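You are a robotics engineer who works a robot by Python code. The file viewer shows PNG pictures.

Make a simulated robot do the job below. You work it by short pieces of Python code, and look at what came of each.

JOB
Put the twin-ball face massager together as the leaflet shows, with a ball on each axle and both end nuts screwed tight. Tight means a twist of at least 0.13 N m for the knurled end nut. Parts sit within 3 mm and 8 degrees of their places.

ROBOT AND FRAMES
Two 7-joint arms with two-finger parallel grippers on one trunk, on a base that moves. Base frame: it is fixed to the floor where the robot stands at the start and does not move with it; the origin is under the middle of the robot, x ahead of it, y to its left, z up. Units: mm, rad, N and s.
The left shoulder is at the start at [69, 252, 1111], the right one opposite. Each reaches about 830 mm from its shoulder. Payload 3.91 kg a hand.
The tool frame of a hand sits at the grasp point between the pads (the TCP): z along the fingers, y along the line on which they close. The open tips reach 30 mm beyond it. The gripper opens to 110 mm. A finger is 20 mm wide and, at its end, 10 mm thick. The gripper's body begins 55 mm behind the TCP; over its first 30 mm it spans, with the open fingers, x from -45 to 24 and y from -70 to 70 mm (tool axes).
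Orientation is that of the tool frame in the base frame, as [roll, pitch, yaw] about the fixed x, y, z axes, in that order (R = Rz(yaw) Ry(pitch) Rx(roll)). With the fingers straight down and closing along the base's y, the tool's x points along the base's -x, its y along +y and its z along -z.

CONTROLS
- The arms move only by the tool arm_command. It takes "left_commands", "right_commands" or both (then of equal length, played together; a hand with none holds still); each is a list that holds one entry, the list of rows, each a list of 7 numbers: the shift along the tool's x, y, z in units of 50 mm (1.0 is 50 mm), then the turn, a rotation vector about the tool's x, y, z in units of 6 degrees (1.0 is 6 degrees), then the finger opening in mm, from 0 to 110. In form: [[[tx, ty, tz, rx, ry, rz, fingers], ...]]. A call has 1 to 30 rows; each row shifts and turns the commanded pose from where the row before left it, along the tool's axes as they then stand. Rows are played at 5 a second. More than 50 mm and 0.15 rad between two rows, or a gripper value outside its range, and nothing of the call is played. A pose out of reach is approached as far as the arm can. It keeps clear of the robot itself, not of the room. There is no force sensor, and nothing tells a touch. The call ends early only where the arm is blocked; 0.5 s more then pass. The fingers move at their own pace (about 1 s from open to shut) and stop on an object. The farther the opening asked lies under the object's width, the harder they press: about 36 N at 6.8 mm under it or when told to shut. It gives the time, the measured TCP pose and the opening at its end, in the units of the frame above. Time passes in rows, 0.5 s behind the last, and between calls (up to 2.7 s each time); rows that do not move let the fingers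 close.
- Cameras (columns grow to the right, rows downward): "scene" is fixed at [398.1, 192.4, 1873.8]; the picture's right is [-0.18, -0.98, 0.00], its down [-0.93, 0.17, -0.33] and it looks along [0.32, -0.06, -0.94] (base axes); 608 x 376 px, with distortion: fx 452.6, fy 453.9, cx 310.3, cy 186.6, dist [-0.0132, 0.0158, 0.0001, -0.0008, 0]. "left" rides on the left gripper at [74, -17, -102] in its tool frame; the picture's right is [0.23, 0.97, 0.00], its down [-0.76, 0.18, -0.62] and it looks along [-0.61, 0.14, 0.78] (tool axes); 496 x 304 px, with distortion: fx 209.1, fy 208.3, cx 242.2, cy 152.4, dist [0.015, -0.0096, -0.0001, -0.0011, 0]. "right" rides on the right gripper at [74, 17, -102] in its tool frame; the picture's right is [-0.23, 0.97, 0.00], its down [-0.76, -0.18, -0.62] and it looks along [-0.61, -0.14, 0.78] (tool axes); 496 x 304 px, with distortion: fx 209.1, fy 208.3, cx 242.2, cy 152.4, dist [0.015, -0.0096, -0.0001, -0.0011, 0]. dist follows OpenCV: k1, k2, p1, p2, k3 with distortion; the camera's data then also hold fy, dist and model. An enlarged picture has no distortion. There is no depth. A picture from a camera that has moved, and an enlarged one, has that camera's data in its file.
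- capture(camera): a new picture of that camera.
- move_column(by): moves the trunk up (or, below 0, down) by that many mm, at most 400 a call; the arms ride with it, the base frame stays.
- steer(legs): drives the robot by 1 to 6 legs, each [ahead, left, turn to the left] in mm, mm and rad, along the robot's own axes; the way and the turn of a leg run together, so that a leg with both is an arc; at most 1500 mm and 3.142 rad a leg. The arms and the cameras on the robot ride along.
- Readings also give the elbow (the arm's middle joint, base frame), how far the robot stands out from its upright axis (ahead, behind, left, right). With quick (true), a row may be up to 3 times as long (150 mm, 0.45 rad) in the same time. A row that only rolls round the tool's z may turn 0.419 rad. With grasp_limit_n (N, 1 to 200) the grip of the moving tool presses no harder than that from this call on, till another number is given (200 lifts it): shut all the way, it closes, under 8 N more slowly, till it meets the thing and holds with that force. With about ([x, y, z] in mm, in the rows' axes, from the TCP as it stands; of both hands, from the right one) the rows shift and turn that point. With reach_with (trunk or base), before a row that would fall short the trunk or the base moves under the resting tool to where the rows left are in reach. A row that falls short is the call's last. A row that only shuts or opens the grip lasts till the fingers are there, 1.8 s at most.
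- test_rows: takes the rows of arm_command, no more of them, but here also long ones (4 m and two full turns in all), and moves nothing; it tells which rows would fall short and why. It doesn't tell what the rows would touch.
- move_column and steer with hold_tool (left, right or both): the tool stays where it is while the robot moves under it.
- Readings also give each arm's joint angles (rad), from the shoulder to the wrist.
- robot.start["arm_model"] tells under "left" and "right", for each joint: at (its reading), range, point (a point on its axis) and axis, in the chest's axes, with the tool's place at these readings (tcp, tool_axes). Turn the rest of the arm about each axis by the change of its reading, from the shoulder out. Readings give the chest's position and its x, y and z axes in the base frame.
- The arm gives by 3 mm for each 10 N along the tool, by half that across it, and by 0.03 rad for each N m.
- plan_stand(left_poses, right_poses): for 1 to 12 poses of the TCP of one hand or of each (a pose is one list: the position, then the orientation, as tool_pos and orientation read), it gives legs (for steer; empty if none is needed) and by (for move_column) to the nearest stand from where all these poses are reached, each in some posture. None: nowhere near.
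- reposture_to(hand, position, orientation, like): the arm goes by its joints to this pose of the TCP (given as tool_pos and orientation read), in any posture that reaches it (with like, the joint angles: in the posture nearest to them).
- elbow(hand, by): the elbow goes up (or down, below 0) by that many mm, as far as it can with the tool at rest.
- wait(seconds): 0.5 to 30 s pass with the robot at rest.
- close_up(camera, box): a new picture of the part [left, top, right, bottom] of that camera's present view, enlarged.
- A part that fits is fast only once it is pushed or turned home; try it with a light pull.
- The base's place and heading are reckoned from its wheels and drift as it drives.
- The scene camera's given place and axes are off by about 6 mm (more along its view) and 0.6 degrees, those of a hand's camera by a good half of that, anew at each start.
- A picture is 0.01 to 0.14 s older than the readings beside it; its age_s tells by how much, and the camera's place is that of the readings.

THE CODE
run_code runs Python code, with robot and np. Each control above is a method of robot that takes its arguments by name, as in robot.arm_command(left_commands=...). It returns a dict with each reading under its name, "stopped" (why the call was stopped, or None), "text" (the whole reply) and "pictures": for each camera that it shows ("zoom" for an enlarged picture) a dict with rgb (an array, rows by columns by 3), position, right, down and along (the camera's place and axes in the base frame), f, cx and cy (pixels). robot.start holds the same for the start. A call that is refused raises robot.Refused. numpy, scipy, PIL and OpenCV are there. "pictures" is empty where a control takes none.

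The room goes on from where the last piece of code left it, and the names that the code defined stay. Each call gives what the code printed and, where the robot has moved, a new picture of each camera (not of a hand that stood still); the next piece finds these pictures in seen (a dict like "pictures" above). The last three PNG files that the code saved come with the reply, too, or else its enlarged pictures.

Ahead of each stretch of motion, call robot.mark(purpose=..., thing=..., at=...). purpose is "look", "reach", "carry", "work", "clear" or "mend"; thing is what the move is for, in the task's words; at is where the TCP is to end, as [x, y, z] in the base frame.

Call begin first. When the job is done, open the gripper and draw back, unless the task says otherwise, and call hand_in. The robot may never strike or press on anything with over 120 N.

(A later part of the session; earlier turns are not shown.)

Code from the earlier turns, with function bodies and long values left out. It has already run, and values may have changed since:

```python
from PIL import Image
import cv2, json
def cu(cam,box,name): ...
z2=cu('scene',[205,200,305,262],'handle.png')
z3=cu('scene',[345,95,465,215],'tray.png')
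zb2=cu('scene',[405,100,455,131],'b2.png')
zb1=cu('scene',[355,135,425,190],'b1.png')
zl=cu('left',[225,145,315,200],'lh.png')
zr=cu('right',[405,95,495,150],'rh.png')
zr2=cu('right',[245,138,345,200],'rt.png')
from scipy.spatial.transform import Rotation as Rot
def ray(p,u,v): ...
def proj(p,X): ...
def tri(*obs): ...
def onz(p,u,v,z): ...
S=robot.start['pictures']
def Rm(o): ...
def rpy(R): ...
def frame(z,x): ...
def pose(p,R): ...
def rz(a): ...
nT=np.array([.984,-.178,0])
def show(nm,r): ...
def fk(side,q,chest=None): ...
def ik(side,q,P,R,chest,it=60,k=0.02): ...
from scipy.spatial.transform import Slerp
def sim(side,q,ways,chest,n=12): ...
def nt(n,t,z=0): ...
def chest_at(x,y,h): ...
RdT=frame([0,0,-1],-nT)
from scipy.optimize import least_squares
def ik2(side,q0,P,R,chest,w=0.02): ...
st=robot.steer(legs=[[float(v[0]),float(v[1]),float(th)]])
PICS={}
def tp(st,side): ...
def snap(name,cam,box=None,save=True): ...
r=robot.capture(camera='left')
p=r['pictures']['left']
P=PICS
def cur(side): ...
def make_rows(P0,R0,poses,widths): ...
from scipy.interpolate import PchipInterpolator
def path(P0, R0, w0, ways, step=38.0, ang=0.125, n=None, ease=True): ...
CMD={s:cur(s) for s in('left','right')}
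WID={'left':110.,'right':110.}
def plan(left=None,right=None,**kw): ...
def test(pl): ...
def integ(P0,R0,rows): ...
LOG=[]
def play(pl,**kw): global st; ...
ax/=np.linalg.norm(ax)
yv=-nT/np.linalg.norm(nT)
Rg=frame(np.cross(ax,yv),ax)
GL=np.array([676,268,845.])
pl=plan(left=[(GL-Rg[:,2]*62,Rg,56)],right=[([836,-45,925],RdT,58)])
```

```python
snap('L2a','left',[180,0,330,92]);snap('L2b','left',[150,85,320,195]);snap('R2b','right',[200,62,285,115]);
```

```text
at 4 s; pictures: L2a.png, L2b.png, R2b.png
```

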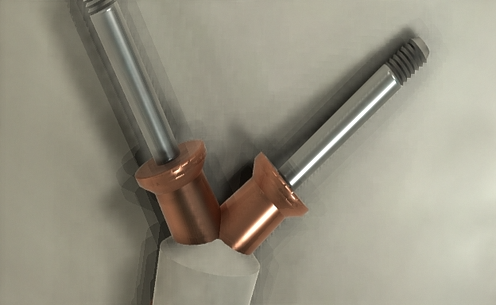

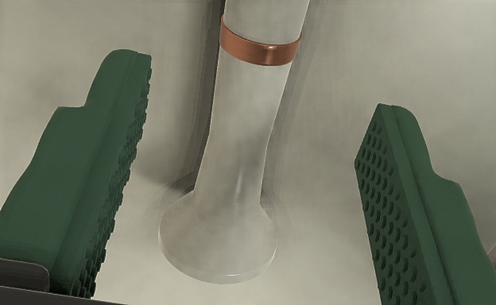

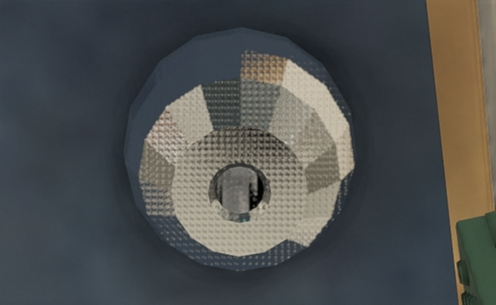

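```python
snap('R2n','right',[80,0,165,52]);snap('R2f','right',[90,160,175,212]);snap('R2g','right',[160,90,320,190]);
```

```text
at 4 s; pictures: R2n.png, R2f.png, R2g.png
```

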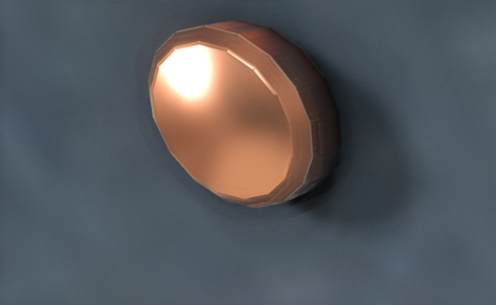

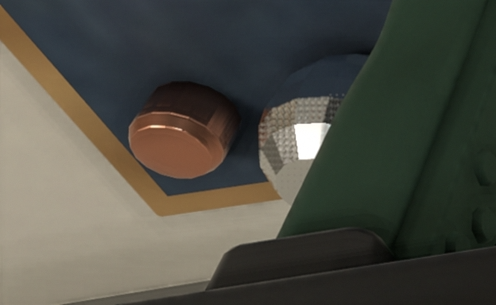

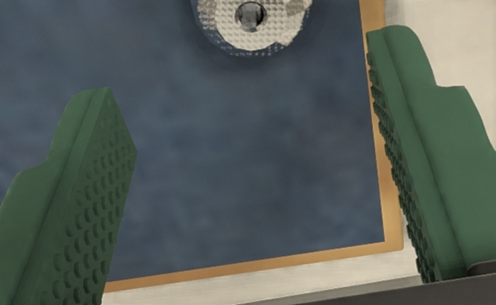

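```python
def toolcam(p):
    s=p['cam'];P0,R0=tp(p['st'],s);q=dict(p)
    q['position']=R0.T@(p['position']-P0)
    for k in('right','down','along'): q[k]=R0.T@p[k]
    return q
for nm in('L1h','L2b','R1h','R1t','R2g'):
    q=toolcam(P[nm]);w=q['st'][q['cam']+'_width']
    print(nm,q['position'],q['along'],w,[proj(q,[x,s*w/2,30]).round(1) for s in(-1,1) for x in(10,-10)])
snap('LfA','left',[170,95,215,140]);snap('LfB','left',[262,115,307,160]);
```

```text
L1h [  74.05  -16.75 -100.83] [-0.61  0.14  0.78] 110.1 [array([303.9, 105.6]), array([304.5, 195.6]), array([834.2, 218.3]), array([795.3, 291.3])]
L2b [  72.93  -18.43 -101.53] [-0.61  0.14  0.78] 56.1 [array([168.8,  38.8]), array([159.3, 108.7]), array([388.3,  85.8]), array([362.6, 148.7])]
R1h [  73.67   18.55 -100.39] [-0.61 -0.14  0.78] 109.8 [array([-595.3,  294.3]), array([-538. ,  400.4]), array([172.5, 131.9]), array([172.7, 262.6])]
R1t [  73.67   18.55 -100.39] [-0.61 -0.14  0.78] 109.8 [array([242.6, 152. ]), array([270. , 202.6]), array([608.4,  74.7]), array([608.6, 137. ])]
R2g [ 73.41  18.08 -99.96] [-0.61 -0.14  0.78] 58.3 [array([116.5,  84.2]), array([145.4, 153.2]), array([369.2,  29.6]), array([379.3, 106.9])]
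at 4 s; pictures: LfA.png, LfB.png
```

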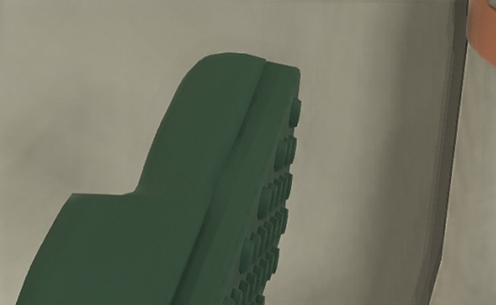

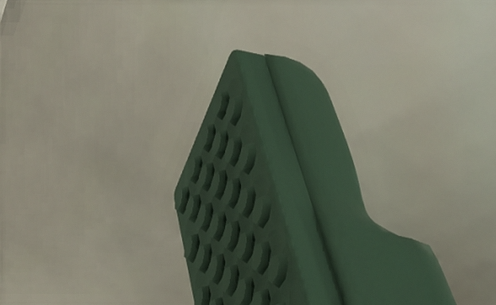

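```python
snap('RfA','right',[170,110,215,155]);snap('RfB','right',[262,90,307,135]);
for nm in('LfA','LfB','RfA','RfB'):
    q=toolcam(P[nm]);w=q['st'][q['cam']+'_width']
    print(nm,q['f'],[proj(q,[x,s*w/2,30]).round(1) for s in(-1,1) for x in(10,-10)])
```

```text
LfA 1416.4 [array([342.4,  27.2]), array([319.3, 198.3]), array([879.4, 142.2]), array([816.7, 296. ])]
LfB 1413.8 [array([-278.8, -107.8]), array([-301.9,   63. ]), array([257.2,   6.9]), array([194.6, 160.5])]
RfA 1416.4 [array([277.2,  51.6]), array([341.4, 205.2]), array([839.3, -69.6]), array([861.7, 102.1])]
RfB 1416.4 [array([-345.1,  187.4]), array([-280.9,  341. ]), array([217. ,  66.2]), array([239.4, 237.9])]
at 4 s; pictures: RfA.png, RfB.png
```

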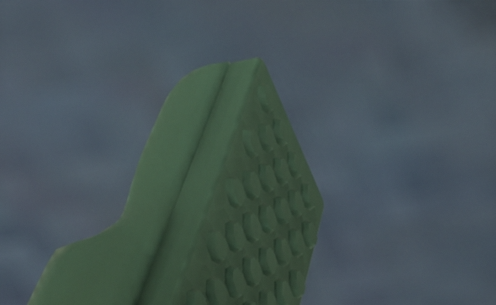

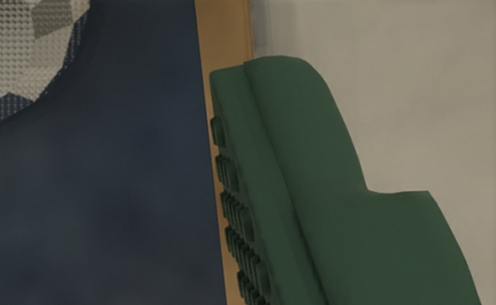

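```python
def nomM(s):
    sg=-1 if s=='left' else 1
    r=np.array([-sg*0.2263,0.9741,0]);r/=np.linalg.norm(r)
    h=np.array([-0.9741,-sg*0.2263,0]);h/=np.linalg.norm(h)
    a=h*0.6226+np.array([0,0,0.7826]);a/=np.linalg.norm(a)
    return np.array([74,sg*17.2,-101.6]),np.column_stack([r,np.cross(a,r),a])
NM={s:nomM(s) for s in('left','right')}
def camRt(p):
    C=np.column_stack([p['right'],p['down'],p['along']]);U,_,V=np.linalg.svd(C);return np.array(p['position'],float),U@V
def tool_from_cam(p):
    c,C=camRt(p);m,M=NM[p['cam']];R=C@M.T;return c-R@m,R
for nm,s in(('L2a','left'),('R2b','right')):
    p,R=tool_from_cam(P[nm]);print(nm,p-CMD[s][0],1000*Rot.from_matrix(R@CMD[s][1].T).as_rotvec())
    pf,Rf,_,_=fk(s,st[s+'_joint angles'],(np.array(st['chest position']),np.array(st['chest axes']).T));print('  fk',pf-CMD[s][0])
st0={k:v for k,v in robot.start.items() if k not in('pictures','arm_model')}
for nm,p,cam in[('z2',z2,'scene'),('z3',z3,'scene'),('zb1',zb1,'scene'),('zb2',zb2,'scene'),('zl',zl,'left'),('zr',zr,'right'),('zr2',zr2,'right'),('S0',S['scene'],'scene'),('L0',S['left'],'left'),('R0',S['right'],'right')]:
    P[nm]=dict(p);P[nm]['cam']=cam;P[nm]['st']=st0
OBS={
'tipN':{'z2':(500,276),'zl':(112,58),'zr':(116,73),'L1h':(152,35),'R1h':(126,55),'L2a':(420,46)},
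'tipF':{'z2':(504,98),'zl':(50,181),'zr':(54,218),'L1h':(95,137),'R1h':(60,203)},
'colN':{'z2':(427,219),'L2a':(285,186),'L1h':(190,107),'R1h':(171,124),'zl':(158,124)},
'colF':{'L2a':(169,160),'z2':(428,151),'L1h':(160,144),'R1h':(146,183),'zl':(131,171),'zr':(148,180)},
'nut1':{'zb1':(399,278),'zr2':(257,160),'R1t':(249,135),'R2n':(224,121)},
'ball1':{'zb1':(183,78),'R1t':(315,217),'R2b':(239,193)},
'nut2':{'zb2':(427,217),'R2f':(175,150)},
'tNR':{'z3':(457,342),'zr2':(46,63),'R1t':(117,32)},
'tNL':{'z3':(157,332),'R1t':(373,104)},
'tFL':{'z3':(157,45),'R1t':(328,277),'R2g':(385,241)},
'tFR':{'z3':(438,54),'zb2':(508,148),'R2f':(165,195)},
}
FOBS=[('L1h',1,-1,292,123),('L1h',-1,-1,293,210),('LfA',1,-1,301,67),('LfB',1,1,234,49),('LfB',-1,1,174,194),
('R1h',1,1,169,135),('R1h',-1,1,169,262),('R1t',1,-1,237,154),('R1t',-1,-1,263,202),('RfA',1,-1,260,57),('RfA',-1,-1,325,206),('RfB',1,1,209,71)]
CAL={'left':np.zeros(6),'right':np.zeros(6),'scene':np.zeros(6),'drift':np.zeros(3)}
def cpose(p,cal=None):
    cal=cal or CAL
    c,C=camRt(p);d=cal[p['cam']];c=c+C@d[:3];C=C@Rot.from_rotvec(d[3:]/1000).as_matrix()
    if p['cam']!='scene' and p['st']['time_s']==0:
        e=cal['drift'];Z=Rot.from_rotvec([0,0,e[2]/1000]).as_matrix();c=Z@c+np.array([e[0],e[1],0]);C=Z@C
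    return c,C
def fixed(p,cal=None):
    if isinstance(p,str):p=P[p]
    c,C=cpose(p,cal);q=dict(p);q['position']=c;q['right'],q['down'],q['along']=C.T;return q
def ba(verbose=True):
    names=list(OBS);X0=[tri(*[(fixed(k),*uv) for k,uv in OBS[n].items()])[0] for n in names]
    def unpack(x): return {'left':x[:6],'right':x[6:12],'scene':x[12:18],'drift':x[18:21]},x[21:24],x[24:].reshape(-1,3)
    def res(x,lab=None):
        cal,fg,X=unpack(x);r=[];F={}
        def g(k):
            if k not in F:F[k]=fixed(k,cal)
            return F[k]
        for n,Xi in zip(names,X):
            for k,uv in OBS[n].items():
                q=g(k);dist=np.linalg.norm(Xi-q['position']);sg=np.hypot(1.5,0.3*q['f']/dist)
                e=(proj(q,Xi)-uv);r+=list(e/sg)
                if lab is not None:lab.append((n,k,(e*dist/q['f']).round(1)))
        for k,sx,sy,u,v in FOBS:
            q=g(k);p0,R0=tool_from_cam(P[k]);w=P[k]['st'][P[k]['cam']+'_width']
            e=proj(q,p0+R0@np.array([sx*fg[0],sy*(w/2+fg[1]),fg[2]]))-(u,v);r+=list(e/np.hypot(1.5,0.2*q['f']/150))
            if lab is not None:lab.append(('fing',k,(e*150/q['f']).round(1)))
        r+=list(x[:12]/np.array([2,2,2,4,4,4]*2))+list(x[12:18]/np.array([5,5,10,8,8,8]))+list(x[18:21]/[5,5,10])+list((fg-[9.5,.5,30])/[.7,.7,.5])
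        return np.array(r)
    x0=np.r_[CAL['left'],CAL['right'],CAL['scene'],CAL['drift'],9.5,.5,30,np.ravel(X0)]
    s=least_squares(res,x0,loss='soft_l1',f_scale=1.5)
    cal,fg,X=unpack(s.x);CAL.update(cal);lab=[];res(s.x,lab)
    sd=np.sqrt(np.diag(np.linalg.inv(s.jac.T@s.jac)))
    print('cost',s.cost,len(s.fun));print(cal,fg);print('sd',sd[:24])
    for n,Xi,e in zip(names,X,sd[24:].reshape(-1,3)):print(n,Xi,e)
    if verbose:print([l for l in lab if np.abs(l[2]).max()>0.7])
    return dict(zip(names,X))
PT=ba()
```

```text
L2a [-0.07  0.35 -1.44] [ 2.18  2.17 -0.92]
  fk [-1.36 -1.33 -1.  ]
R2b [ 3.06  0.4  -0.76] [0.31 2.18 0.93]
  fk [ 1.47 -0.3  -0.39]
cost 21.24308484627419 132
{'left': array([ 1.62, -3.95,  0.48, -4.98,  2.43, -0.14]), 'right': array([ 2.2 , -1.55,  0.15, -7.61,  1.38,  0.11]), 'scene': array([ -0.15,  -1.02, -16.11,   9.35,  -1.73, -12.53]), 'drift': array([-0.94, -0.57,  8.4 ])} [ 9.79  0.81 29.79]
sd [0.46 0.53 0.76 2.59 2.69 1.93 0.21 0.47 0.71 2.11 1.02 1.74 4.31 4.43 2.94 3.99 3.87 1.75 1.03 2.61 3.62 0.11 0.18 0.51]
tipN [631.65 205.9  820.84] [0.49 0.47 1.4 ]
tipF [700.37 194.02 829.92] [0.78 0.61 1.74]
colN [657.3  232.98 827.84] [0.44 0.6  1.6 ]
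colF [683.71 227.23 833.16] [0.46 0.62 1.72]
nut1 [ 752.87 -105.35  840.58] [0.44 0.67 1.48]
ball1 [835.51 -41.36 859.16] [2.23 1.05 5.41]
nut2 [ 894.29 -237.09  840.44] [1.03 1.54 1.74]
tNR [ 665.23 -212.49  828.4 ] [1.41 1.25 2.93]
tNL [711.25  16.37 830.09] [3.68 1.6  9.54]
tFL [959.05 -34.11 830.98] [3.43 0.81 3.93]
tFR [ 912.56 -263.25  830.36] [1.12 1.68 1.82]
[('tipF', 'R1h', array([0.8, 1.6])), ('colN', 'z2', array([-1.4,  0.3])), ('colN', 'L1h', array([-1.1,  0.4])), ('colF', 'L1h', array([1.2, 0.8])), ('colF', 'R1h', array([-1.1, -0. ])), ('ball1', 'R1t', array([-1. , -0.3])), ('tNR', 'R1t', array([-0.3, -0.8])), ('tNL', 'R1t', array([ 0.8, -0.4])), ('tFL', 'R1t', array([0.2, 1.2])), ('tFR', 'z3', array([-1.9, -0.1]))]
at 4 s; pictures: none, as the robot has not moved
```

```python
F=fixed
ring=tri((F('L2b'),261,40),(F('z2'),329,184),(F('zl'),224,178),(F('zr'),270,149));print('ring',ring)
waist=tri((F('L2b'),229.5,191),(F('z2'),150,181),(F('zl'),362,232));print('waist',waist)
base=tri((F('L2b'),218,238),(F('z2'),100,181),(F('zl'),397,247));print('base',base)
mt=(PT['tipN']+PT['tipF'])/2;mc=(PT['colN']+PT['colF'])/2
d=mt-base[0];print(np.linalg.norm(d),d/np.linalg.norm(d))
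def size(k,X,px): q=F(k);return px*((X-q['position'])@q['along'])/q['f']
print('ring d',size('L2b',ring[0],82.5),'base d',size('z2',base[0],122))
print('ball d',size('zb2',np.array([905,-197,843]),167),size('zb1',PT['ball1']-[0,0,14],95),size('R2b',PT['ball1']-[0,0,14],231),'flat',size('R2b',PT['ball1'],134),'cham',size('R2b',PT['ball1'],62),'bore',size('R2b',PT['ball1'],44))
print('nut d',size('zb2',PT['nut2'],100),size('zb1',PT['nut1'],58))
print('axle d',size('L2a',PT['colN'],24),size('L2a',PT['tipN'],29))
for z in(854,856,858,860):print(z,onz(F('R2b'),239,193,z),onz(F('zb1'),183,78,z),onz(F('R1t'),315,217,z))
for z in(840,842,844,846):print(z,onz(F('R2b'),239,149,z))
print('ball2',onz(F('zb2'),244,168,857))
def overlay(k,curves,name='ov.png',sc=2,q=None):
    q=q or F(k);im=cv2.resize(q['rgb'],None,fx=sc,fy=sc,interpolation=cv2.INTER_CUBIC).copy()
    for c in curves:
        uv=np.array([proj(q,X) for X in c]);uv=(uv+.5)*sc-.5
        if len(uv)==1: cv2.drawMarker(im,tuple(int(round(a)) for a in uv[0]),(255,0,255),cv2.MARKER_CROSS,10,1)
        else: cv2.polylines(im,[np.round(uv*16).astype(np.int32)],False,(0,255,0),1,cv2.LINE_AA,4)
    Image.fromarray(im).save(name)
def circ(c,a,r,n=48):
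    a=np.array(a,float);a/=np.linalg.norm(a);u=np.cross(a,[.3,.5,.81]);u/=np.linalg.norm(u);v=np.cross(a,u)
    return [np.array(c)+r*(u*np.cos(t)+v*np.sin(t)) for t in np.linspace(0,2*np.pi,n+1)]
ez=np.array([0,0,1.])
n1=PT['nut1'];overlay('R2n',[circ(n1,ez,8.8),circ(n1-ez*2,ez,10.4),circ(n1-ez*13,ez,10.4)],'o1.png')
n2=PT['nut2'];overlay('R2f',[circ(n2,ez,8.8),circ(n2-ez*2,ez,10.4),circ(n2-ez*13,ez,10.4)],'o2.png')
b1=onz(F('R2b'),239,193,857);overlay('R2b',[circ(b1,ez,9.6),circ(b1-ez*14.5,ez,17.5),circ(b1-ez*14.5,b1-ez*14.5-F('R2b')['position'],17.5)],'o3.png')
```

```text
ring (array([675.04, 267.88, 836.89]), array([1.28, 0.76, 0.91, 2.05]))
waist (array([686.96, 335.74, 839.4 ]), array([3.39, 0.63, 2.88]))
base (array([689.65, 354.49, 844.55]), array([0.59, 0.34, 0.68]))
157.4920222951492 [-0.15 -0.98 -0.12]
ring d 25.504433921198846 base d 47.57965175908378
ball d 35.92187968776216 34.85973563057012 35.62632985711926 flat 19.450430814616084 cham 8.999453063479084 bore 6.386708625694834
nut d 21.531808391904285 20.92278609550767
axle d 5.573803376328973 6.16202499546113
854 [837.53 -42.42 854.  ] [837.78 -42.27 854.  ] [840.1  -41.55 854.  ]
856 [836.73 -42.06 856.  ] [836.92 -41.81 856.  ] [838.43 -41.12 856.  ]
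858 [835.94 -41.71 858.  ] [836.06 -41.36 858.  ] [836.76 -40.7  858.  ]
860 [835.14 -41.35 860.  ] [835.21 -40.9  860.  ] [835.08 -40.27 860.  ]
840 [836.4  -41.98 840.  ]
842 [835.67 -41.66 842.  ]
844 [834.95 -41.34 844.  ]
846 [834.22 -41.01 846.  ]
ball2 [ 904.05 -194.94  857.  ]
at 4 s; pictures: o1.png, o2.png, o3.png
```

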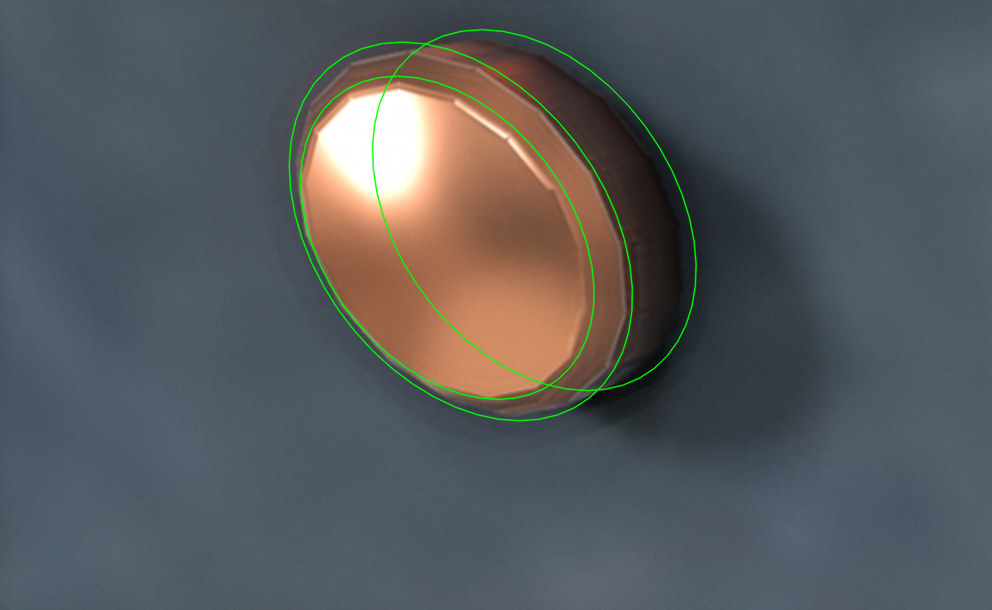

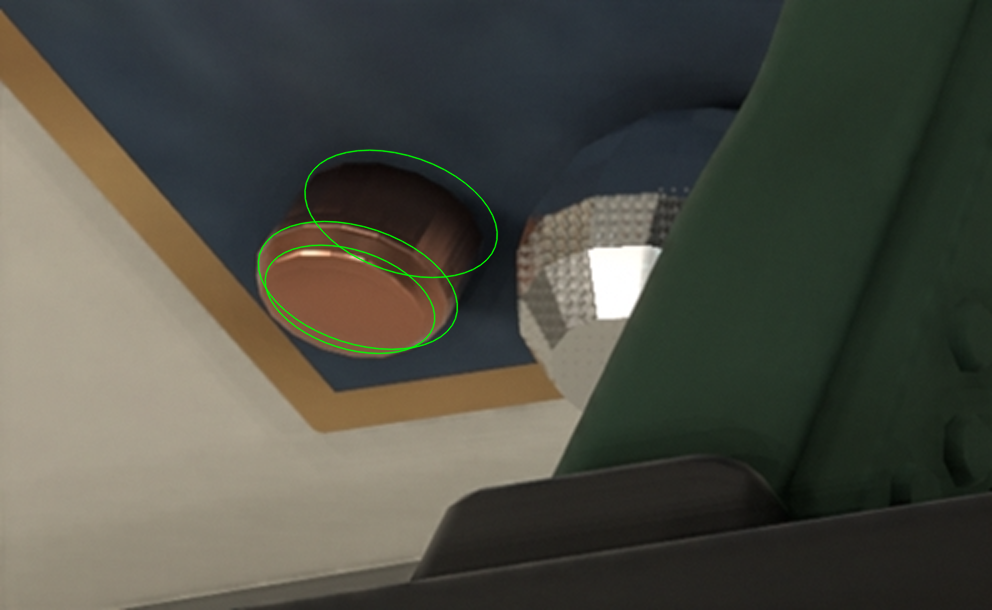

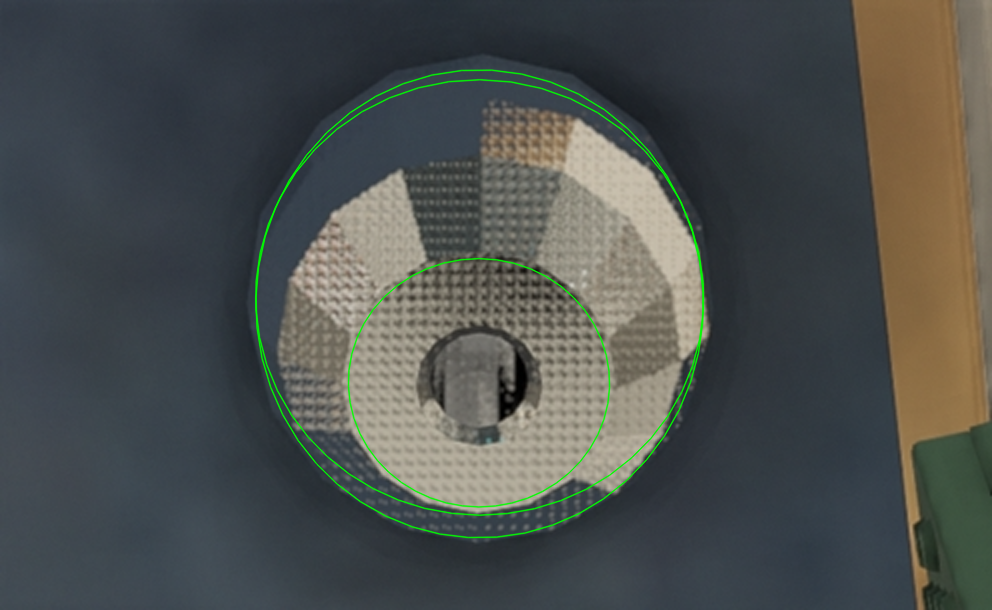

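```python
def now(s):
    p=dict(robot.capture(camera=s)['pictures'][s]);p['cam']=s;return tool_from_cam(p)
def sync(s):
    CMD[s]=now(s)
sync('left');sync('right')
ax=np.array([-.15,-.982,-.113]);ax/=np.linalg.norm(ax)
yv=np.cross([0,0,-1],ax);yv/=np.linalg.norm(yv)
Rg=frame(np.cross(ax,yv),ax)
HG=np.array([675.0,258.5,832.5]);GL=HG-Rg[:,2]*20
GB=np.array([835.3,-41.5,865.5])
print(GL,CMD)
pl=plan(left=[(GL-Rg[:,2]*25,Rg,50),(GL,Rg,46)],right=[(GB+ez*25,RdT,54),(GB,RdT,52)],step=22)
test(pl)
robot.mark(purpose='reach',thing='massager handle and first ball',at=[float(a) for a in GL])
play(pl)
def dev():
    for s in('left','right'):
        p,R=now(s);print(s,'cam-derived',p,'dev',p-CMD[s][0],1000*Rot.from_matrix(R@CMD[s][1].T).as_rotvec())
dev()
snap('L3','left',[160,10,360,190]);snap('R3','right',[160,80,330,200]);
```

```text
[674.66 256.27 852.37] {'left': (array([674.72, 261.68, 905.19]), array([[-0.18, -0.98,  0.02],
       [-0.98,  0.18,  0.11],
       [-0.11,  0.  , -0.99]])), 'right': (array([839.06, -44.6 , 924.24]), array([[-0.98,  0.18, -0.  ],
       [ 0.18,  0.98,  0.  ],
       [ 0.  , -0.  , -1.  ]]))}
{'left': 4, 'right': 4} every row is in reach
t 6.0 stopped None
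left [675.5 254.5 854.5] dev [ 0.84 -1.77  2.13] rot dev mrad [ 0.45 -8.7   5.4 ] w 46.5 q [ 2.02 -0.01 -1.72  1.18  1.49 -1.49  2.29]
right [834.1 -40.8 866.2] dev [-1.2  0.7  0.7] rot dev mrad [ 0.51 -6.19  2.37] w 52.6 q [-0.75  2.48  0.77  1.25 -1.11  1.11 -2.25]
left cam-derived [675.35 255.43 854.8 ] dev [ 0.7  -0.84  2.43] [ 3.52 -5.34  6.6 ]
right cam-derived [833.68 -41.08 865.67] dev [-1.62  0.42  0.17] [-2.35 -4.33 -0.59]
at 6 s; pictures: scene, right, left, L3.png, R3.png
```

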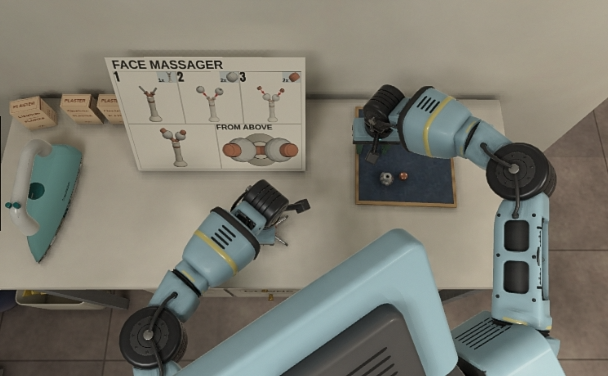

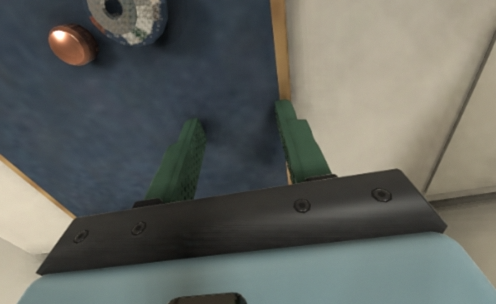

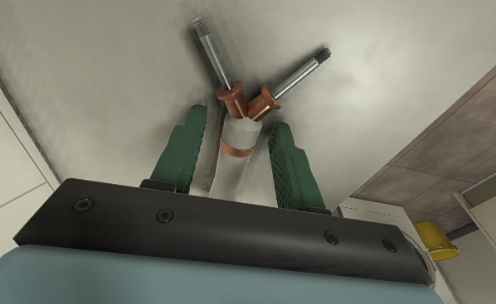

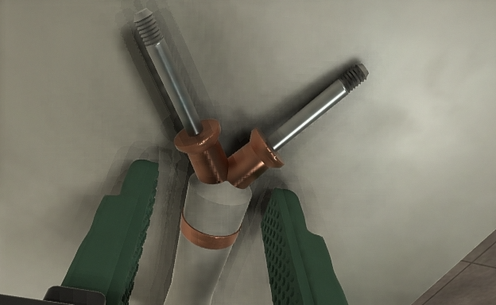

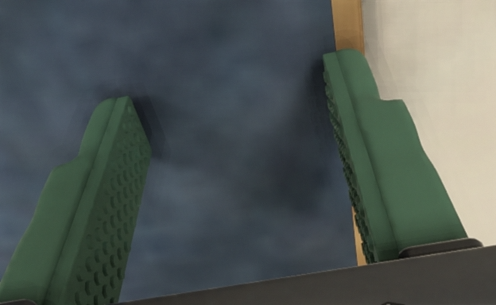

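```python
snap('S3','scene',[365,158,425,196]);snap('R3b','right',[40,0,180,86]);snap('L3a','left',[180,10,340,130]);
```

```text
at 6 s; pictures: S3.png, R3b.png, L3a.png
```

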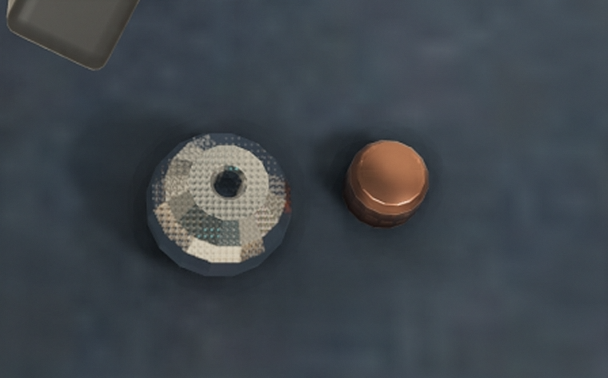

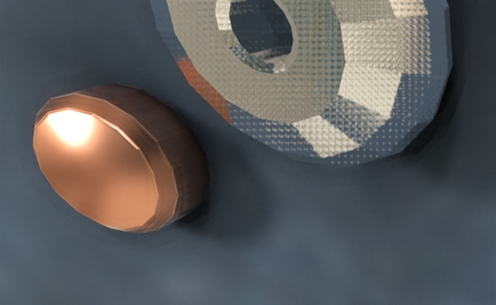

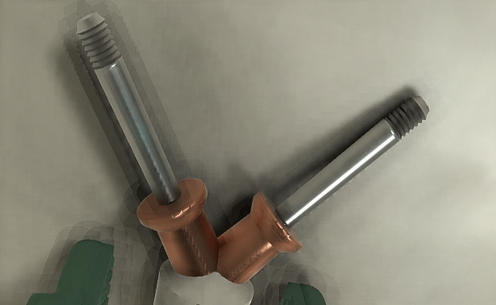

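```python
OBS['tipF']['L3a']=(89,20);OBS['tipN']['L3a']=(420,104);OBS['colF']['L3a']=(166,201);OBS['colN']['L3a']=(281,222)
OBS['nut1']['R3b']=(96,167);OBS['nut1']['S3']=(390,173)
OBS['ball1b']={'S3':(228,182),'R3b':(257,26)}
PT=ba()
n1=PT['nut1'];b1=PT['ball1b']
overlay('R3b',[circ(n1,ez,8.3),circ(n1-ez*2,ez,10.),circ(n1-ez*12,ez,10.),circ(b1,ez,9.8),circ(b1,ez,4.5),circ(b1-ez*15.1,b1-ez*15.1-F('R3b')['position'],18.3)],'o1.png')
pl_,Rl_=now('left')
for k in('tipN','tipF','colN','colF'):print(k,Rl_.T@(PT[k]-pl_))
```

```text
cost 36.37543576537767 148
{'left': array([ 1.64, -3.7 ,  0.86, -3.02,  2.28, -0.44]), 'right': array([ 2.28, -1.45,  0.44, -6.8 ,  1.04, -0.74]), 'scene': array([  0.17,  -1.03, -16.9 ,   9.3 ,  -1.94, -12.74]), 'drift': array([ 0.08, -1.81, 10.5 ])} [ 9.76  0.73 29.76]
sd [0.39 0.45 0.73 1.73 2.18 1.84 0.2  0.43 0.69 1.63 0.98 1.63 4.29 4.33 2.75 3.91 3.85 1.64 1.01 2.46 3.55 0.11 0.17 0.51]
tipN [631.46 205.67 820.61] [0.39 0.45 1.09]
tipF [700.51 193.86 829.32] [0.49 0.53 1.45]
colN [657.15 232.88 827.5 ] [0.34 0.58 1.16]
colF [684.06 227.42 832.25] [0.38 0.61 1.29]
nut1 [ 752.48 -105.04  842.15] [0.47 0.59 1.43]
ball1 [835.66 -41.49 858.83] [2.15 1.01 5.17]
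nut2 [ 894.69 -237.58  839.87] [1.   1.48 1.69]
tNR [ 664.9  -212.14  829.85] [1.4  1.15 2.89]
tNL [711.32  16.15 829.61] [3.69 1.59 9.52]
tFL [959.47 -34.22 830.3 ] [3.43 0.81 3.93]
tFR [ 912.98 -263.77  829.78] [1.1  1.62 1.76]
ball1b [750.2  -59.76 862.02] [0.38 0.64 1.43]
[('tipN', 'z2', array([ 0.9, -0.1])), ('tipF', 'R1h', array([0.7, 1.8])), ('colN', 'z2', array([-1.3,  0.4])), ('colN', 'L2a', array([ 0.2, -0.8])), ('colN', 'L1h', array([-1. ,  0.5])), ('colF', 'L1h', array([1.8, 1.3])), ('colF', 'R1h', array([-1. ,  0.3])), ('colF', 'L3a', array([0.8, 0.1])), ('nut1', 'zr2', array([0.3, 0.8])), ('nut1', 'R1t', array([-0.4,  1.2])), ('nut1', 'R2n', array([-1.1, -0.6])), ('nut1', 'R3b', array([1.8, 1. ])), ('ball1', 'R1t', array([-1. , -0.2])), ('tFL', 'R1t', array([0.2, 1.3])), ('tFR', 'z3', array([-1.9, -0.1]))]
tipN [59.18 36.41 27.27]
tipF [ 59.9  -33.67  18.74]
colN [27.96 14.89 24.11]
colF [ 28.93 -12.56  19.35]
at 6 s; pictures: o1.png
```

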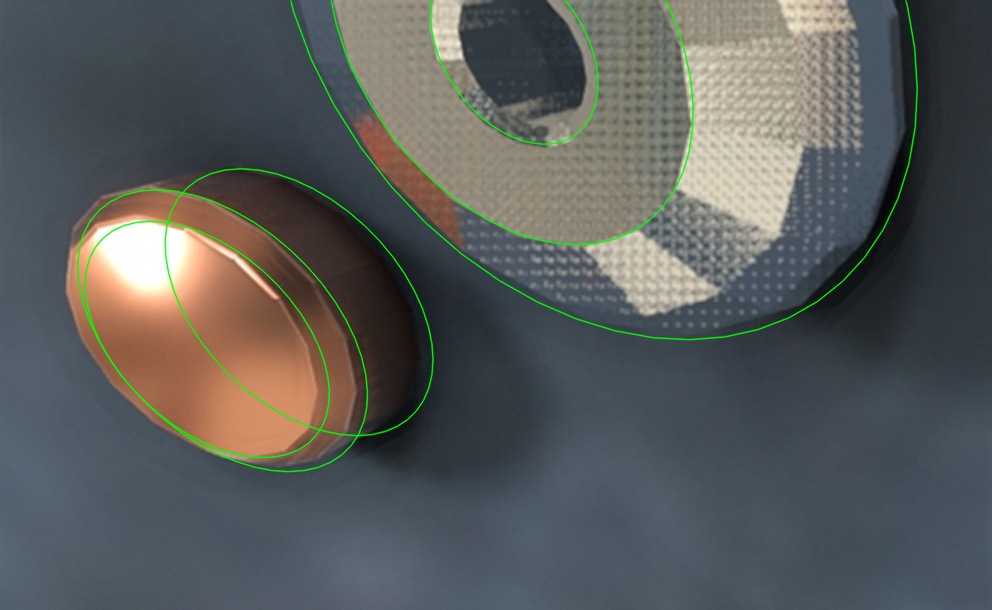

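```python
def est(s):
    p1,R1=now(s);p2,R2=cur(s)
    return (p1+p2)/2,R1@Rot.from_rotvec(Rot.from_matrix(R1.T@R2).as_rotvec()/2).as_matrix()
def sync(s): CMD[s]=est(s)
def dev():
    for s in('left','right'):
        p,R=est(s);print(s,'est',p,'dev',p-CMD[s][0],1000*Rot.from_matrix(R@CMD[s][1].T).as_rotvec())
sync('left');sync('right')
Rb1=rz(-25)@RdT
GB=np.array([750.0,-59.8,868.5])
p0=CMD['right'][0]
rr=path(*CMD['right'],WID['right'],[(p0+[-12,-3,32],rz(-4)@RdT,54),(GB+[8,2,40],rz(-23)@RdT,56),(GB+ez*33,Rb1,56)],step=26)
pL,RL=CMD['left'];tgt=pL+RL@np.array([0,1.1,2.5])
rl=make_rows(pL,RL,[(tgt,RL)]*len(rr),[40,33,27,22]+[0]*(len(rr)-4))
pl={'left':rl,'right':rr};test(pl)
robot.mark(purpose='mend',thing='first ball, which has shifted on the tray',at=[float(a) for a in GB+ez*33])
play(pl);dev()
snap('L4a','left',[180,10,340,130]);snap('R4b','right',[170,60,310,165]);
```

```text
{'left': 6, 'right': 6} every row is in reach
t 7.8 stopped None
left [673.8 254.7 852.3] dev [-0.6  -0.71  0.14] rot dev mrad [-1.78  3.38 -9.04] w 23.9 q [ 2.02  0.   -1.72  1.19  1.48 -1.49  2.29]
right [748.1 -60.  901. ] dev [-1.9 -0.2 -0.5] rot dev mrad [ 4.76  3.98 -0.31] w 56.4 q [-0.46  2.31  0.63  1.71 -1.19  1.08 -1.6 ]
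left est [673.59 255.14 851.76] dev [-0.81 -0.27 -0.4 ] [-1.08  1.97 -8.36]
right est [748.35 -59.77 900.96] dev [-1.65  0.03 -0.54] [ 3.79  4.11 -0.78]
at 8 s; pictures: scene, right, left, L4a.png, R4b.png
```

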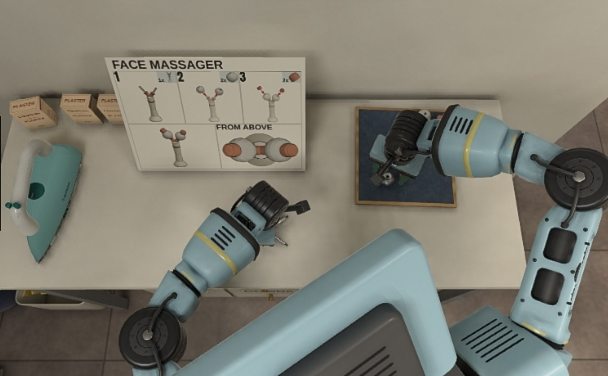

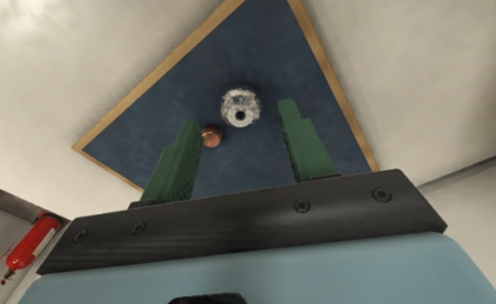

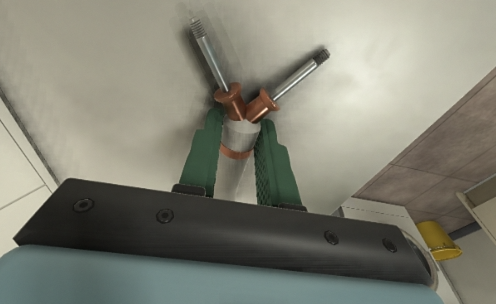

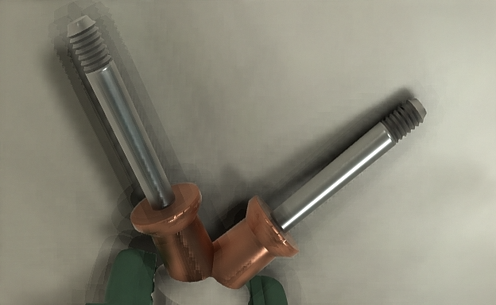

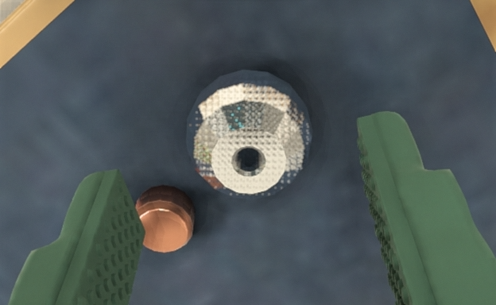

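```python
def estp(p):
    s=p['cam'];p1,R1=tool_from_cam(p);p2,R2=tp(p['st'],s)
    return (p1+p2)/2,R1@Rot.from_rotvec(Rot.from_matrix(R1.T@R2).as_rotvec()/2).as_matrix()
def mount(s,cal=None):
    d=(cal or CAL)[s];m,M=NM[s];return m+M@d[:3],M@Rot.from_rotvec(d[3:]/1000).as_matrix()
PN={}
def toolpose(p,cal=None,pn=None):
    cal=cal or CAL;pn=PN if pn is None else pn
    if '_e' not in p:p['_e']=estp(p)
    t,R=p['_e'];e=pn.get((p['cam'],p['st']['time_s']))
    if e is not None:t=t+e[:3];R=Rot.from_rotvec(e[3:]/1000).as_matrix()@R
    if p['st']['time_s']==0:
        e=cal['drift'];Z=Rot.from_rotvec([0,0,e[2]/1000]).as_matrix();t=Z@t+np.array([e[0],e[1],0]);R=Z@R
    return t,R
def setcam(p,c,C):
    q=dict(p);q['position']=c;q['right'],q['down'],q['along']=C.T;return q
def fixed(p,cal=None,pn=None):
    if isinstance(p,str):p=P[p]
    if p['cam']=='scene':return setcam(p,*cpose(p,cal))
    t,R=toolpose(p,cal,pn);m,M=mount(p['cam'],cal);return setcam(p,t+R@m,R@M)
def intool(p,cal=None):
    if isinstance(p,str):p=P[p]
    return setcam(p,*mount(p['cam'],cal))
F=fixed
def ba(verbose=True):
    names=list(OBS);X0=[tri(*[(fixed(k),*uv) for k,uv in OBS[n].items()])[0] for n in names]
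    keys=sorted({(P[k]['cam'],P[k]['st']['time_s']) for n in names for k in OBS[n] if P[k]['cam']!='scene'});nk=len(keys)*6
    def unpack(x): return {'left':x[:6],'right':x[6:12],'scene':x[12:18],'drift':x[18:21]},x[21:24],dict(zip(keys,x[24:24+nk].reshape(-1,6))),x[24+nk:].reshape(-1,3)
    def res(x,lab=None):
        cal,fg,pn,X=unpack(x);r=[];Fc={}
        def g(k):
            if k not in Fc:Fc[k]=fixed(k,cal,pn)
            return Fc[k]
        for n,Xi in zip(names,X):
            for k,uv in OBS[n].items():
                q=g(k);dist=np.linalg.norm(Xi-q['position']);sg=np.hypot(1.5,(0.6 if n[:3]=='col' else 0.2)*q['f']/dist)
                e=(proj(q,Xi)-uv);r+=list(e/sg)
                if lab is not None:lab.append((n,k,(e*dist/q['f']).round(1)))
        for k,sx,sy,u,v in FOBS:
            q=intool(k,cal);w=P[k]['st'][P[k]['cam']+'_width']
            e=proj(q,np.array([sx*fg[0],sy*(w/2+fg[1]),fg[2]]))-(u,v);r+=list(e/np.hypot(1.5,0.2*q['f']/150))
            if lab is not None:lab.append(('fing',k,(e*150/q['f']).round(1)))
        r+=list(x[:12]/np.array([2,2,2,4,4,4]*2))+list(x[12:18]/np.array([5,5,10,8,8,8]))+list(x[18:21]/[5,5,10])+list((fg-[9.5,.5,30])/[.7,.7,.5])
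        r+=list((x[24:24+nk].reshape(-1,6)/[.45,.45,.45,1.3,1.3,1.3]).ravel())
        return np.array(r)
    x0=np.r_[CAL['left'],CAL['right'],CAL['scene'],CAL['drift'],9.7,.7,29.8,np.zeros(nk),np.ravel(X0)]
    s=least_squares(res,x0,loss='soft_l1',f_scale=1.5,max_nfev=15)
    cal,fg,pn,X=unpack(s.x);CAL.update(cal);PN.update(pn);lab=[];res(s.x,lab)
    sd=np.sqrt(np.diag(np.linalg.inv(s.jac.T@s.jac)))
    print('cost',s.cost,len(s.fun));print(cal,fg)
    for n,Xi,e in zip(names,X,sd[24+nk:].reshape(-1,3)):print(n,Xi,e)
    if verbose:print([l for l in lab if np.abs(l[2]).max()>0.7])
    return dict(zip(names,X))
OBS['ball1b']['R4b']=(248,160);OBS['nut1']['R3b']=(96,170)
PT=ba()
pr,Rr_=est('right');print('ball top in tool',Rr_.T@(PT['ball1b']-pr))
```

```text
cost 22.521032473779908 204
{'left': array([ 1.9 , -3.58,  1.05, -2.18,  0.48, -0.5 ]), 'right': array([ 2.44, -1.47,  0.68, -6.68, -0.11,  0.33]), 'scene': array([ -0.1 ,  -0.02, -13.56,   9.97,  -0.82, -12.25]), 'drift': array([ 0.63, -0.89,  9.46])} [ 9.74  0.68 29.75]
tipN [631.37 204.86 821.68] [0.47 0.52 1.19]
tipF [699.94 193.1  830.69] [0.6  0.58 1.55]
colN [656.96 231.86 828.53] [0.52 0.7  1.42]
colF [683.46 226.13 833.84] [0.58 0.71 1.49]
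nut1 [ 752.16 -105.4   841.93] [0.47 0.6  1.18]
ball1 [834.55 -41.79 859.91] [2.2  1.07 5.2 ]
nut2 [ 893.23 -237.22  840.93] [1.08 1.42 1.74]
tNR [ 664.27 -212.1   830.35] [1.42 1.2  2.87]
tNL [710.49  15.83 831.28] [3.69 1.62 9.54]
tFL [957.84 -34.66 831.32] [3.4  0.9  3.91]
tFR [ 911.44 -263.32  830.86] [1.19 1.57 1.85]
ball1b [750.26 -60.56 859.31] [0.44 0.57 1.38]
[('tipF', 'R1h', array([0.8, 1.4])), ('colN', 'z2', array([-1.5,  0.3])), ('colN', 'L1h', array([-1.2,  0.4])), ('colF', 'L1h', array([1. , 0.9])), ('colF', 'R1h', array([-1.2, -0.1])), ('colF', 'L3a', array([ 1.1, -0. ])), ('nut1', 'R1t', array([-0.1,  1. ])), ('tNL', 'R1t', array([ 0.9, -0.4])), ('tFL', 'R1t', array([0.5, 0.9])), ('tFR', 'z3', array([-1.9, -0.1]))]
ball top in tool [-2.25  0.42 41.65]
at 8 s; pictures: none, as the robot has not moved
```

```python
sync('right')
GB=np.array([750.3,-60.5,867.5])
pl=plan(right=[(GB,Rb1,47)],step=16)
robot.mark(purpose='reach',thing='first ball',at=[float(a) for a in GB])
play(pl);dev()
snap('R5b','right',[180,85,305,180]);
```

```text
t 9.3 stopped None
left [673.8 254.6 852.3] dev [-0.6  -0.81  0.14] rot dev mrad [-1.78  3.38 -9.04] w 23.9 q [ 2.02  0.   -1.72  1.19  1.48 -1.49  2.29]
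right [750.5 -60.4 869.1] dev [0.2 0.1 1.6] rot dev mrad [-2.69  0.68 -0.3 ] w 47.0 q [-0.53  2.33  0.61  1.69 -1.22  1.02 -1.59]
left est [673.63 255.09 851.72] dev [-0.77 -0.31 -0.44] [-1.05  1.9  -8.2 ]
right est [750.57 -60.45 868.98] dev [0.27 0.05 1.48] [-2.58  1.23 -0.01]
at 9 s; pictures: scene, right, R5b.png
```

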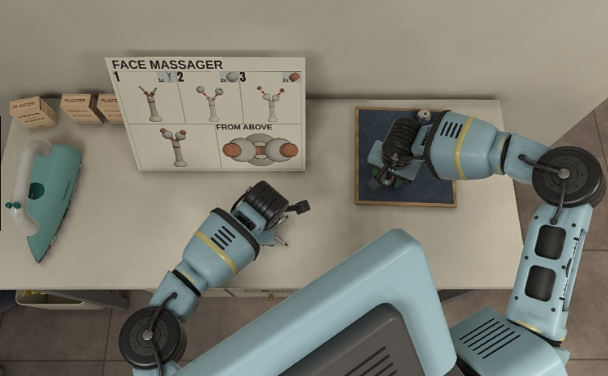

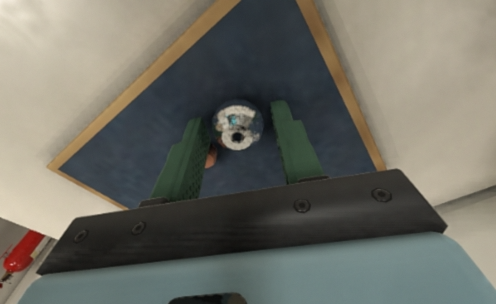

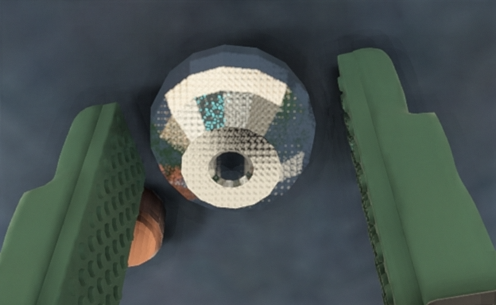

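```python
print('before',onz(intool('R5b'),231,168,9.0))
robot.mark(purpose='reach',thing='first ball',at=[float(a) for a in GB])
play({'right':[[0,0,0,0,0,0,0.]]},grasp_limit_n=16)
snap('R6b','right',[195,90,285,160]);snap('L6a','left',[180,10,340,130]);
```

```text
before [ 1.08 -0.43  9.  ]
t 10.3 stopped None
left [673.8 254.7 852.3] dev [-0.6  -0.71  0.14] rot dev mrad [-1.78  3.38 -9.04] w 23.9 q [ 2.02  0.   -1.72  1.19  1.48 -1.49  2.29]
right [750.5 -60.4 869.3] dev [0.2 0.1 1.8] rot dev mrad [-2.69  0.68  1.7 ] w 34.6 q [-0.53  2.33  0.61  1.69 -1.22  1.02 -1.59]
at 10 s; pictures: scene, right, R6b.png, L6a.png
```

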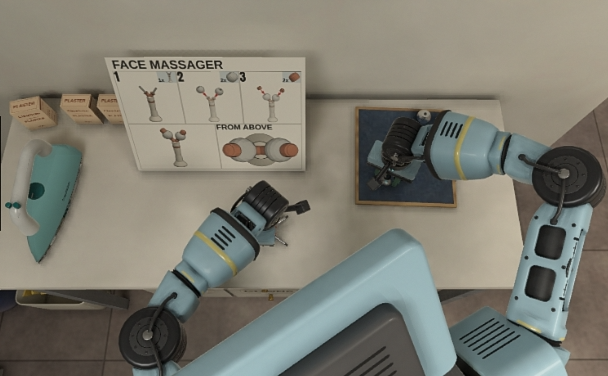

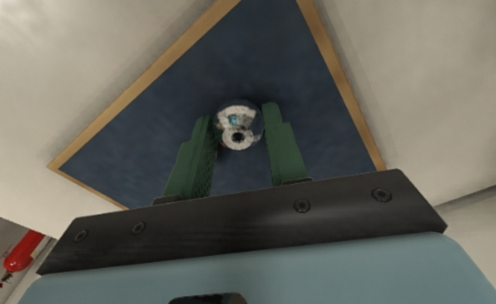

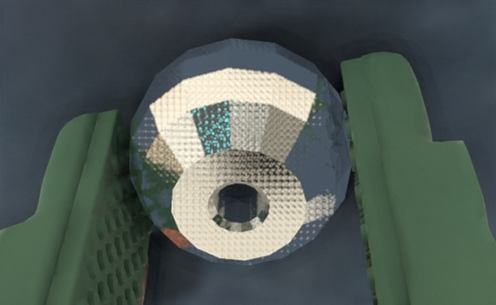

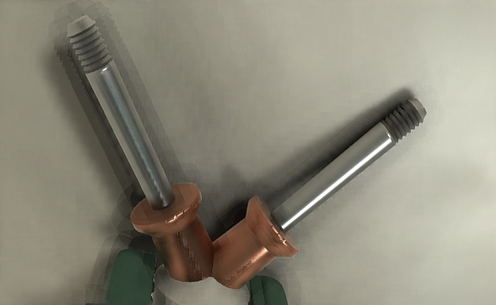

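```python
c35,s35=np.cos(np.radians(35)),np.sin(np.radians(35))
aH={'N':np.array([c35,s35,0]),'F':np.array([c35,-s35,0])}
LT,LC=61.3,23.8
def fit_handle(obs,H0,prior=(3,3,3,60,60,60)):
    # obs: list of (camera dict in left tool frame, point in handle frame, uv, sigma mm)
    def mk(x): return H0[0]+x[:3],Rot.from_rotvec(x[3:]/1000).as_matrix()@H0[1]
    def res(x):
        o,R=mk(x);r=[]
        for q,X,uv,sg in obs:
            Y=o+R@X;r+=list((proj(q,Y)-uv)*((Y-q['position'])@q['along'])/q['f']/sg)
        r.append((o+R@[-10,0,0])[1]/0.5)
        return np.r_[r,x/np.array(prior)]
    s=least_squares(res,np.zeros(6));print('res',s.fun.round(1));o,R=mk(s.x)
    print('crotch',o,'rot deg',np.degrees(Rot.from_matrix(R).as_rotvec()),'tips',[o+R@aH[k]*LT for k in'NF'])
    return o,R
q=intool('L6a')
H=fit_handle([(q,aH['F']*LT,(80,23),.2),(q,aH['N']*LT,(418,104),.2),(q,aH['F']*LC,(161,204),.5),(q,aH['N']*LC,(277,227),.5)],(np.array([9,0,18.5]),Rot.from_euler('x',7,degrees=True).as_matrix()),prior=(2,2,1.5,25,25,30))
def left_pose(k,crotch,head,H):
    a=H[1]@aH[k];Ft=frame(a,[0,0,1]);Fw=frame(ez,[np.cos(np.radians(head)),np.sin(np.radians(head)),0])
    R=Fw@Ft.T;return np.array(crotch)-R@H[0],R
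HEAD=-80;A=nt(610,160,945)
pA,RA=left_pose('N',A,HEAD,H);print(A,pA,RA)
Rins=rz(20)@RdT
sync('left');sync('right')
pL,RL=CMD['left'];sl=Slerp([0,1],Rot.from_matrix([RL,RA]))
pR=CMD['right'][0];hov=A+ez*(LT+39+30)
pl=plan(left=[(pL+[0,-3,35],sl(.03).as_matrix(),0),((pL+pA)/2*[1,1,0]+[0,0,935],sl(.5).as_matrix(),0),(pA,RA,0)],
        right=[(pR+ez*45,Rb1,0),(np.array([700,-25,1050]),rz(0)@RdT,0),(hov,Rins,0)])
test(pl)
a=CMD['left'];b=CMD['right'];ch=(np.array(st['chest position']),np.array(st['chest axes']).T);qL=np.array(st['left_joint angles']);qR=np.array(st['right_joint angles'])
for r1,r2 in zip(pl['left'],pl['right']):
    a=integ(*a,[r1]);b=integ(*b,[r2]);w=lambda X:a[0]+a[1]@(H[0]+H[1]@X)
    foot=min(x[2] for x in circ(w(np.array([-110,0,0])),a[1]@H[1][:,0],24));ball=b[0]+b[1]@[0,0,24]
    qL,e,_,pts=ik('left',qL,*a,ch,it=8,k=0.005)
    print(round(foot),[round(np.linalg.norm(w(aH[k]*LT)-ball)) for k in'NF'],round(np.linalg.norm(a[0]+a[1]@[74,-17,-102]-b[0])),qL,pts[3].round())
```

```text
res [-1.  -0.3 -0.2  1.   1.8 -0.   0.7 -1.8  0.5  0.2  0.1  0.   0.2 -0.6 -0.1]
crotch [ 9.47  0.24 18.55] rot deg [ 7.28 -0.87 -0.13] tips [array([59.72, 34.95, 23.76]), array([ 59.63, -34.8 ,  14.85])]
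[628.72  48.86 945.  ] [620.52  65.5  935.53] [[ 0.55 -0.82  0.17]
 [ 0.17 -0.1  -0.98]
 [ 0.82  0.57  0.08]]
{'left': 18, 'right': 18} every row is in reach
843 [288, 257] 258 [ 2.05  0.01 -1.68  1.19  1.52 -1.51  2.29] [ 448.  449. 1098.]
853 [280, 252] 263 [ 2.06  0.03 -1.62  1.19  1.58 -1.52  2.3 ] [ 447.  456. 1102.]
853 [270, 244] 265 [ 2.04  0.05 -1.57  1.19  1.64 -1.51  2.31] [ 445.  463. 1098.]
853 [257, 233] 264 [ 2.02  0.07 -1.52  1.19  1.69 -1.49  2.34] [ 443.  468. 1093.]
851 [241, 220] 260 [ 2.    0.09 -1.47  1.21  1.74 -1.46  2.37] [ 441.  473. 1086.]
849 [224, 205] 252 [ 1.97  0.1  -1.43  1.22  1.79 -1.42  2.41] [ 438.  478. 1077.]
846 [206, 190] 243 [ 1.93  0.11 -1.39  1.25  1.83 -1.37  2.44] [ 435.  482. 1066.]
842 [189, 175] 235 [ 1.88  0.13 -1.35  1.28  1.86 -1.31  2.48] [ 432.  486. 1052.]
839 [172, 163] 227 [ 1.83  0.14 -1.32  1.31  1.89 -1.25  2.51] [ 427.  489. 1037.]
835 [157, 152] 221 [ 1.78  0.15 -1.28  1.33  1.92 -1.18  2.52] [ 422.  491. 1020.]
833 [142, 142] 216 [ 1.72  0.16 -1.25  1.36  1.94 -1.11  2.54] [ 415.  492. 1003.]
832 [127, 133] 211 [ 1.66  0.16 -1.22  1.39  1.96 -1.04  2.55] [408. 492. 984.]
831 [110, 122] 204 [ 1.59  0.16 -1.19  1.41  1.99 -0.96  2.55] [400. 489. 965.]
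832 [92, 113] 196 [ 1.52  0.16 -1.16  1.43  2.01 -0.89  2.54] [391. 484. 945.]
834 [75, 105] 187 [ 1.45  0.14 -1.13  1.45  2.03 -0.82  2.52] [381. 476. 925.]
836 [59, 101] 178 [ 1.38  0.12 -1.1   1.47  2.06 -0.75  2.5 ] [369. 466. 905.]
839 [47, 101] 170 [ 1.29  0.1  -1.07  1.48  2.08 -0.69  2.46] [357. 452. 885.]
841 [45, 103] 166 [ 1.25  0.07 -1.05  1.48  2.1  -0.67  2.43] [349. 442. 874.]
at 10 s; pictures: scene
```

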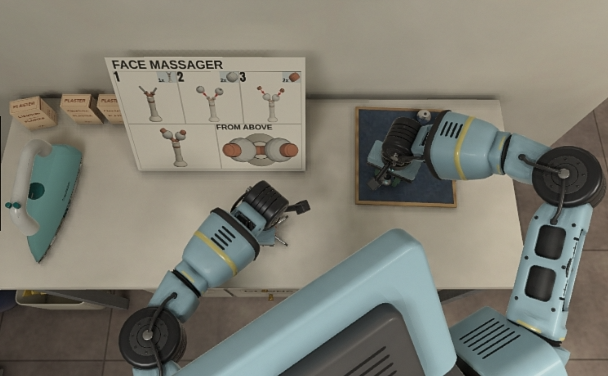

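```python
A=nt(610,160,958)
pA,RA=left_pose('N',A,HEAD,H);hov=A+ez*(LT+39+26)
pl=plan(left=[(pL+[0,-3,35],sl(.03).as_matrix(),0),((pL+pA)/2*[1,1,0]+[0,0,942],sl(.5).as_matrix(),0),(pA,RA,0)],
        right=[(pR+ez*45,Rb1,0),(np.array([700,-25,1060]),rz(0)@RdT,0),(hov,Rins,0)])
for s in pl:
    for r in pl[s]: r[6]=0.
test(pl)
robot.mark(purpose='carry',thing='first ball to the axle of the handle',at=[float(a) for a in hov])
play(pl);dev();print(st['left_elbow'],st['right_elbow'],st['chest position'])
```

```text
{'left': 18, 'right': 18} every row is in reach
t 14.4 stopped None
left [620.7  67.2 949.2] dev [0.18 1.7  0.67] rot dev mrad [-1.92  0.56  3.73] w 23.9 q [ 1.26  0.08 -1.04  1.5   2.09 -0.66  2.47]
right [ 628.8   49.9 1082.5] dev [ 0.08  1.04 -1.8 ] rot dev mrad [-1.88 -4.38 -2.52] w 34.6 q [-0.16  2.44  0.94  1.94 -0.95  1.39 -2.01]
left est [621.29  67.27 948.19] dev [ 0.77  1.76 -0.34] [-2.43  0.75  2.03]
right est [ 629.94   49.76 1082.45] dev [ 1.22  0.9  -1.85] [-1.38 -5.41 -2.96]
[351.8, 448.5, 879.0] [523.3, -237.1, 1313.1] [190.1, 122.1, 1119.8]
at 14 s; pictures: scene, right, left
```

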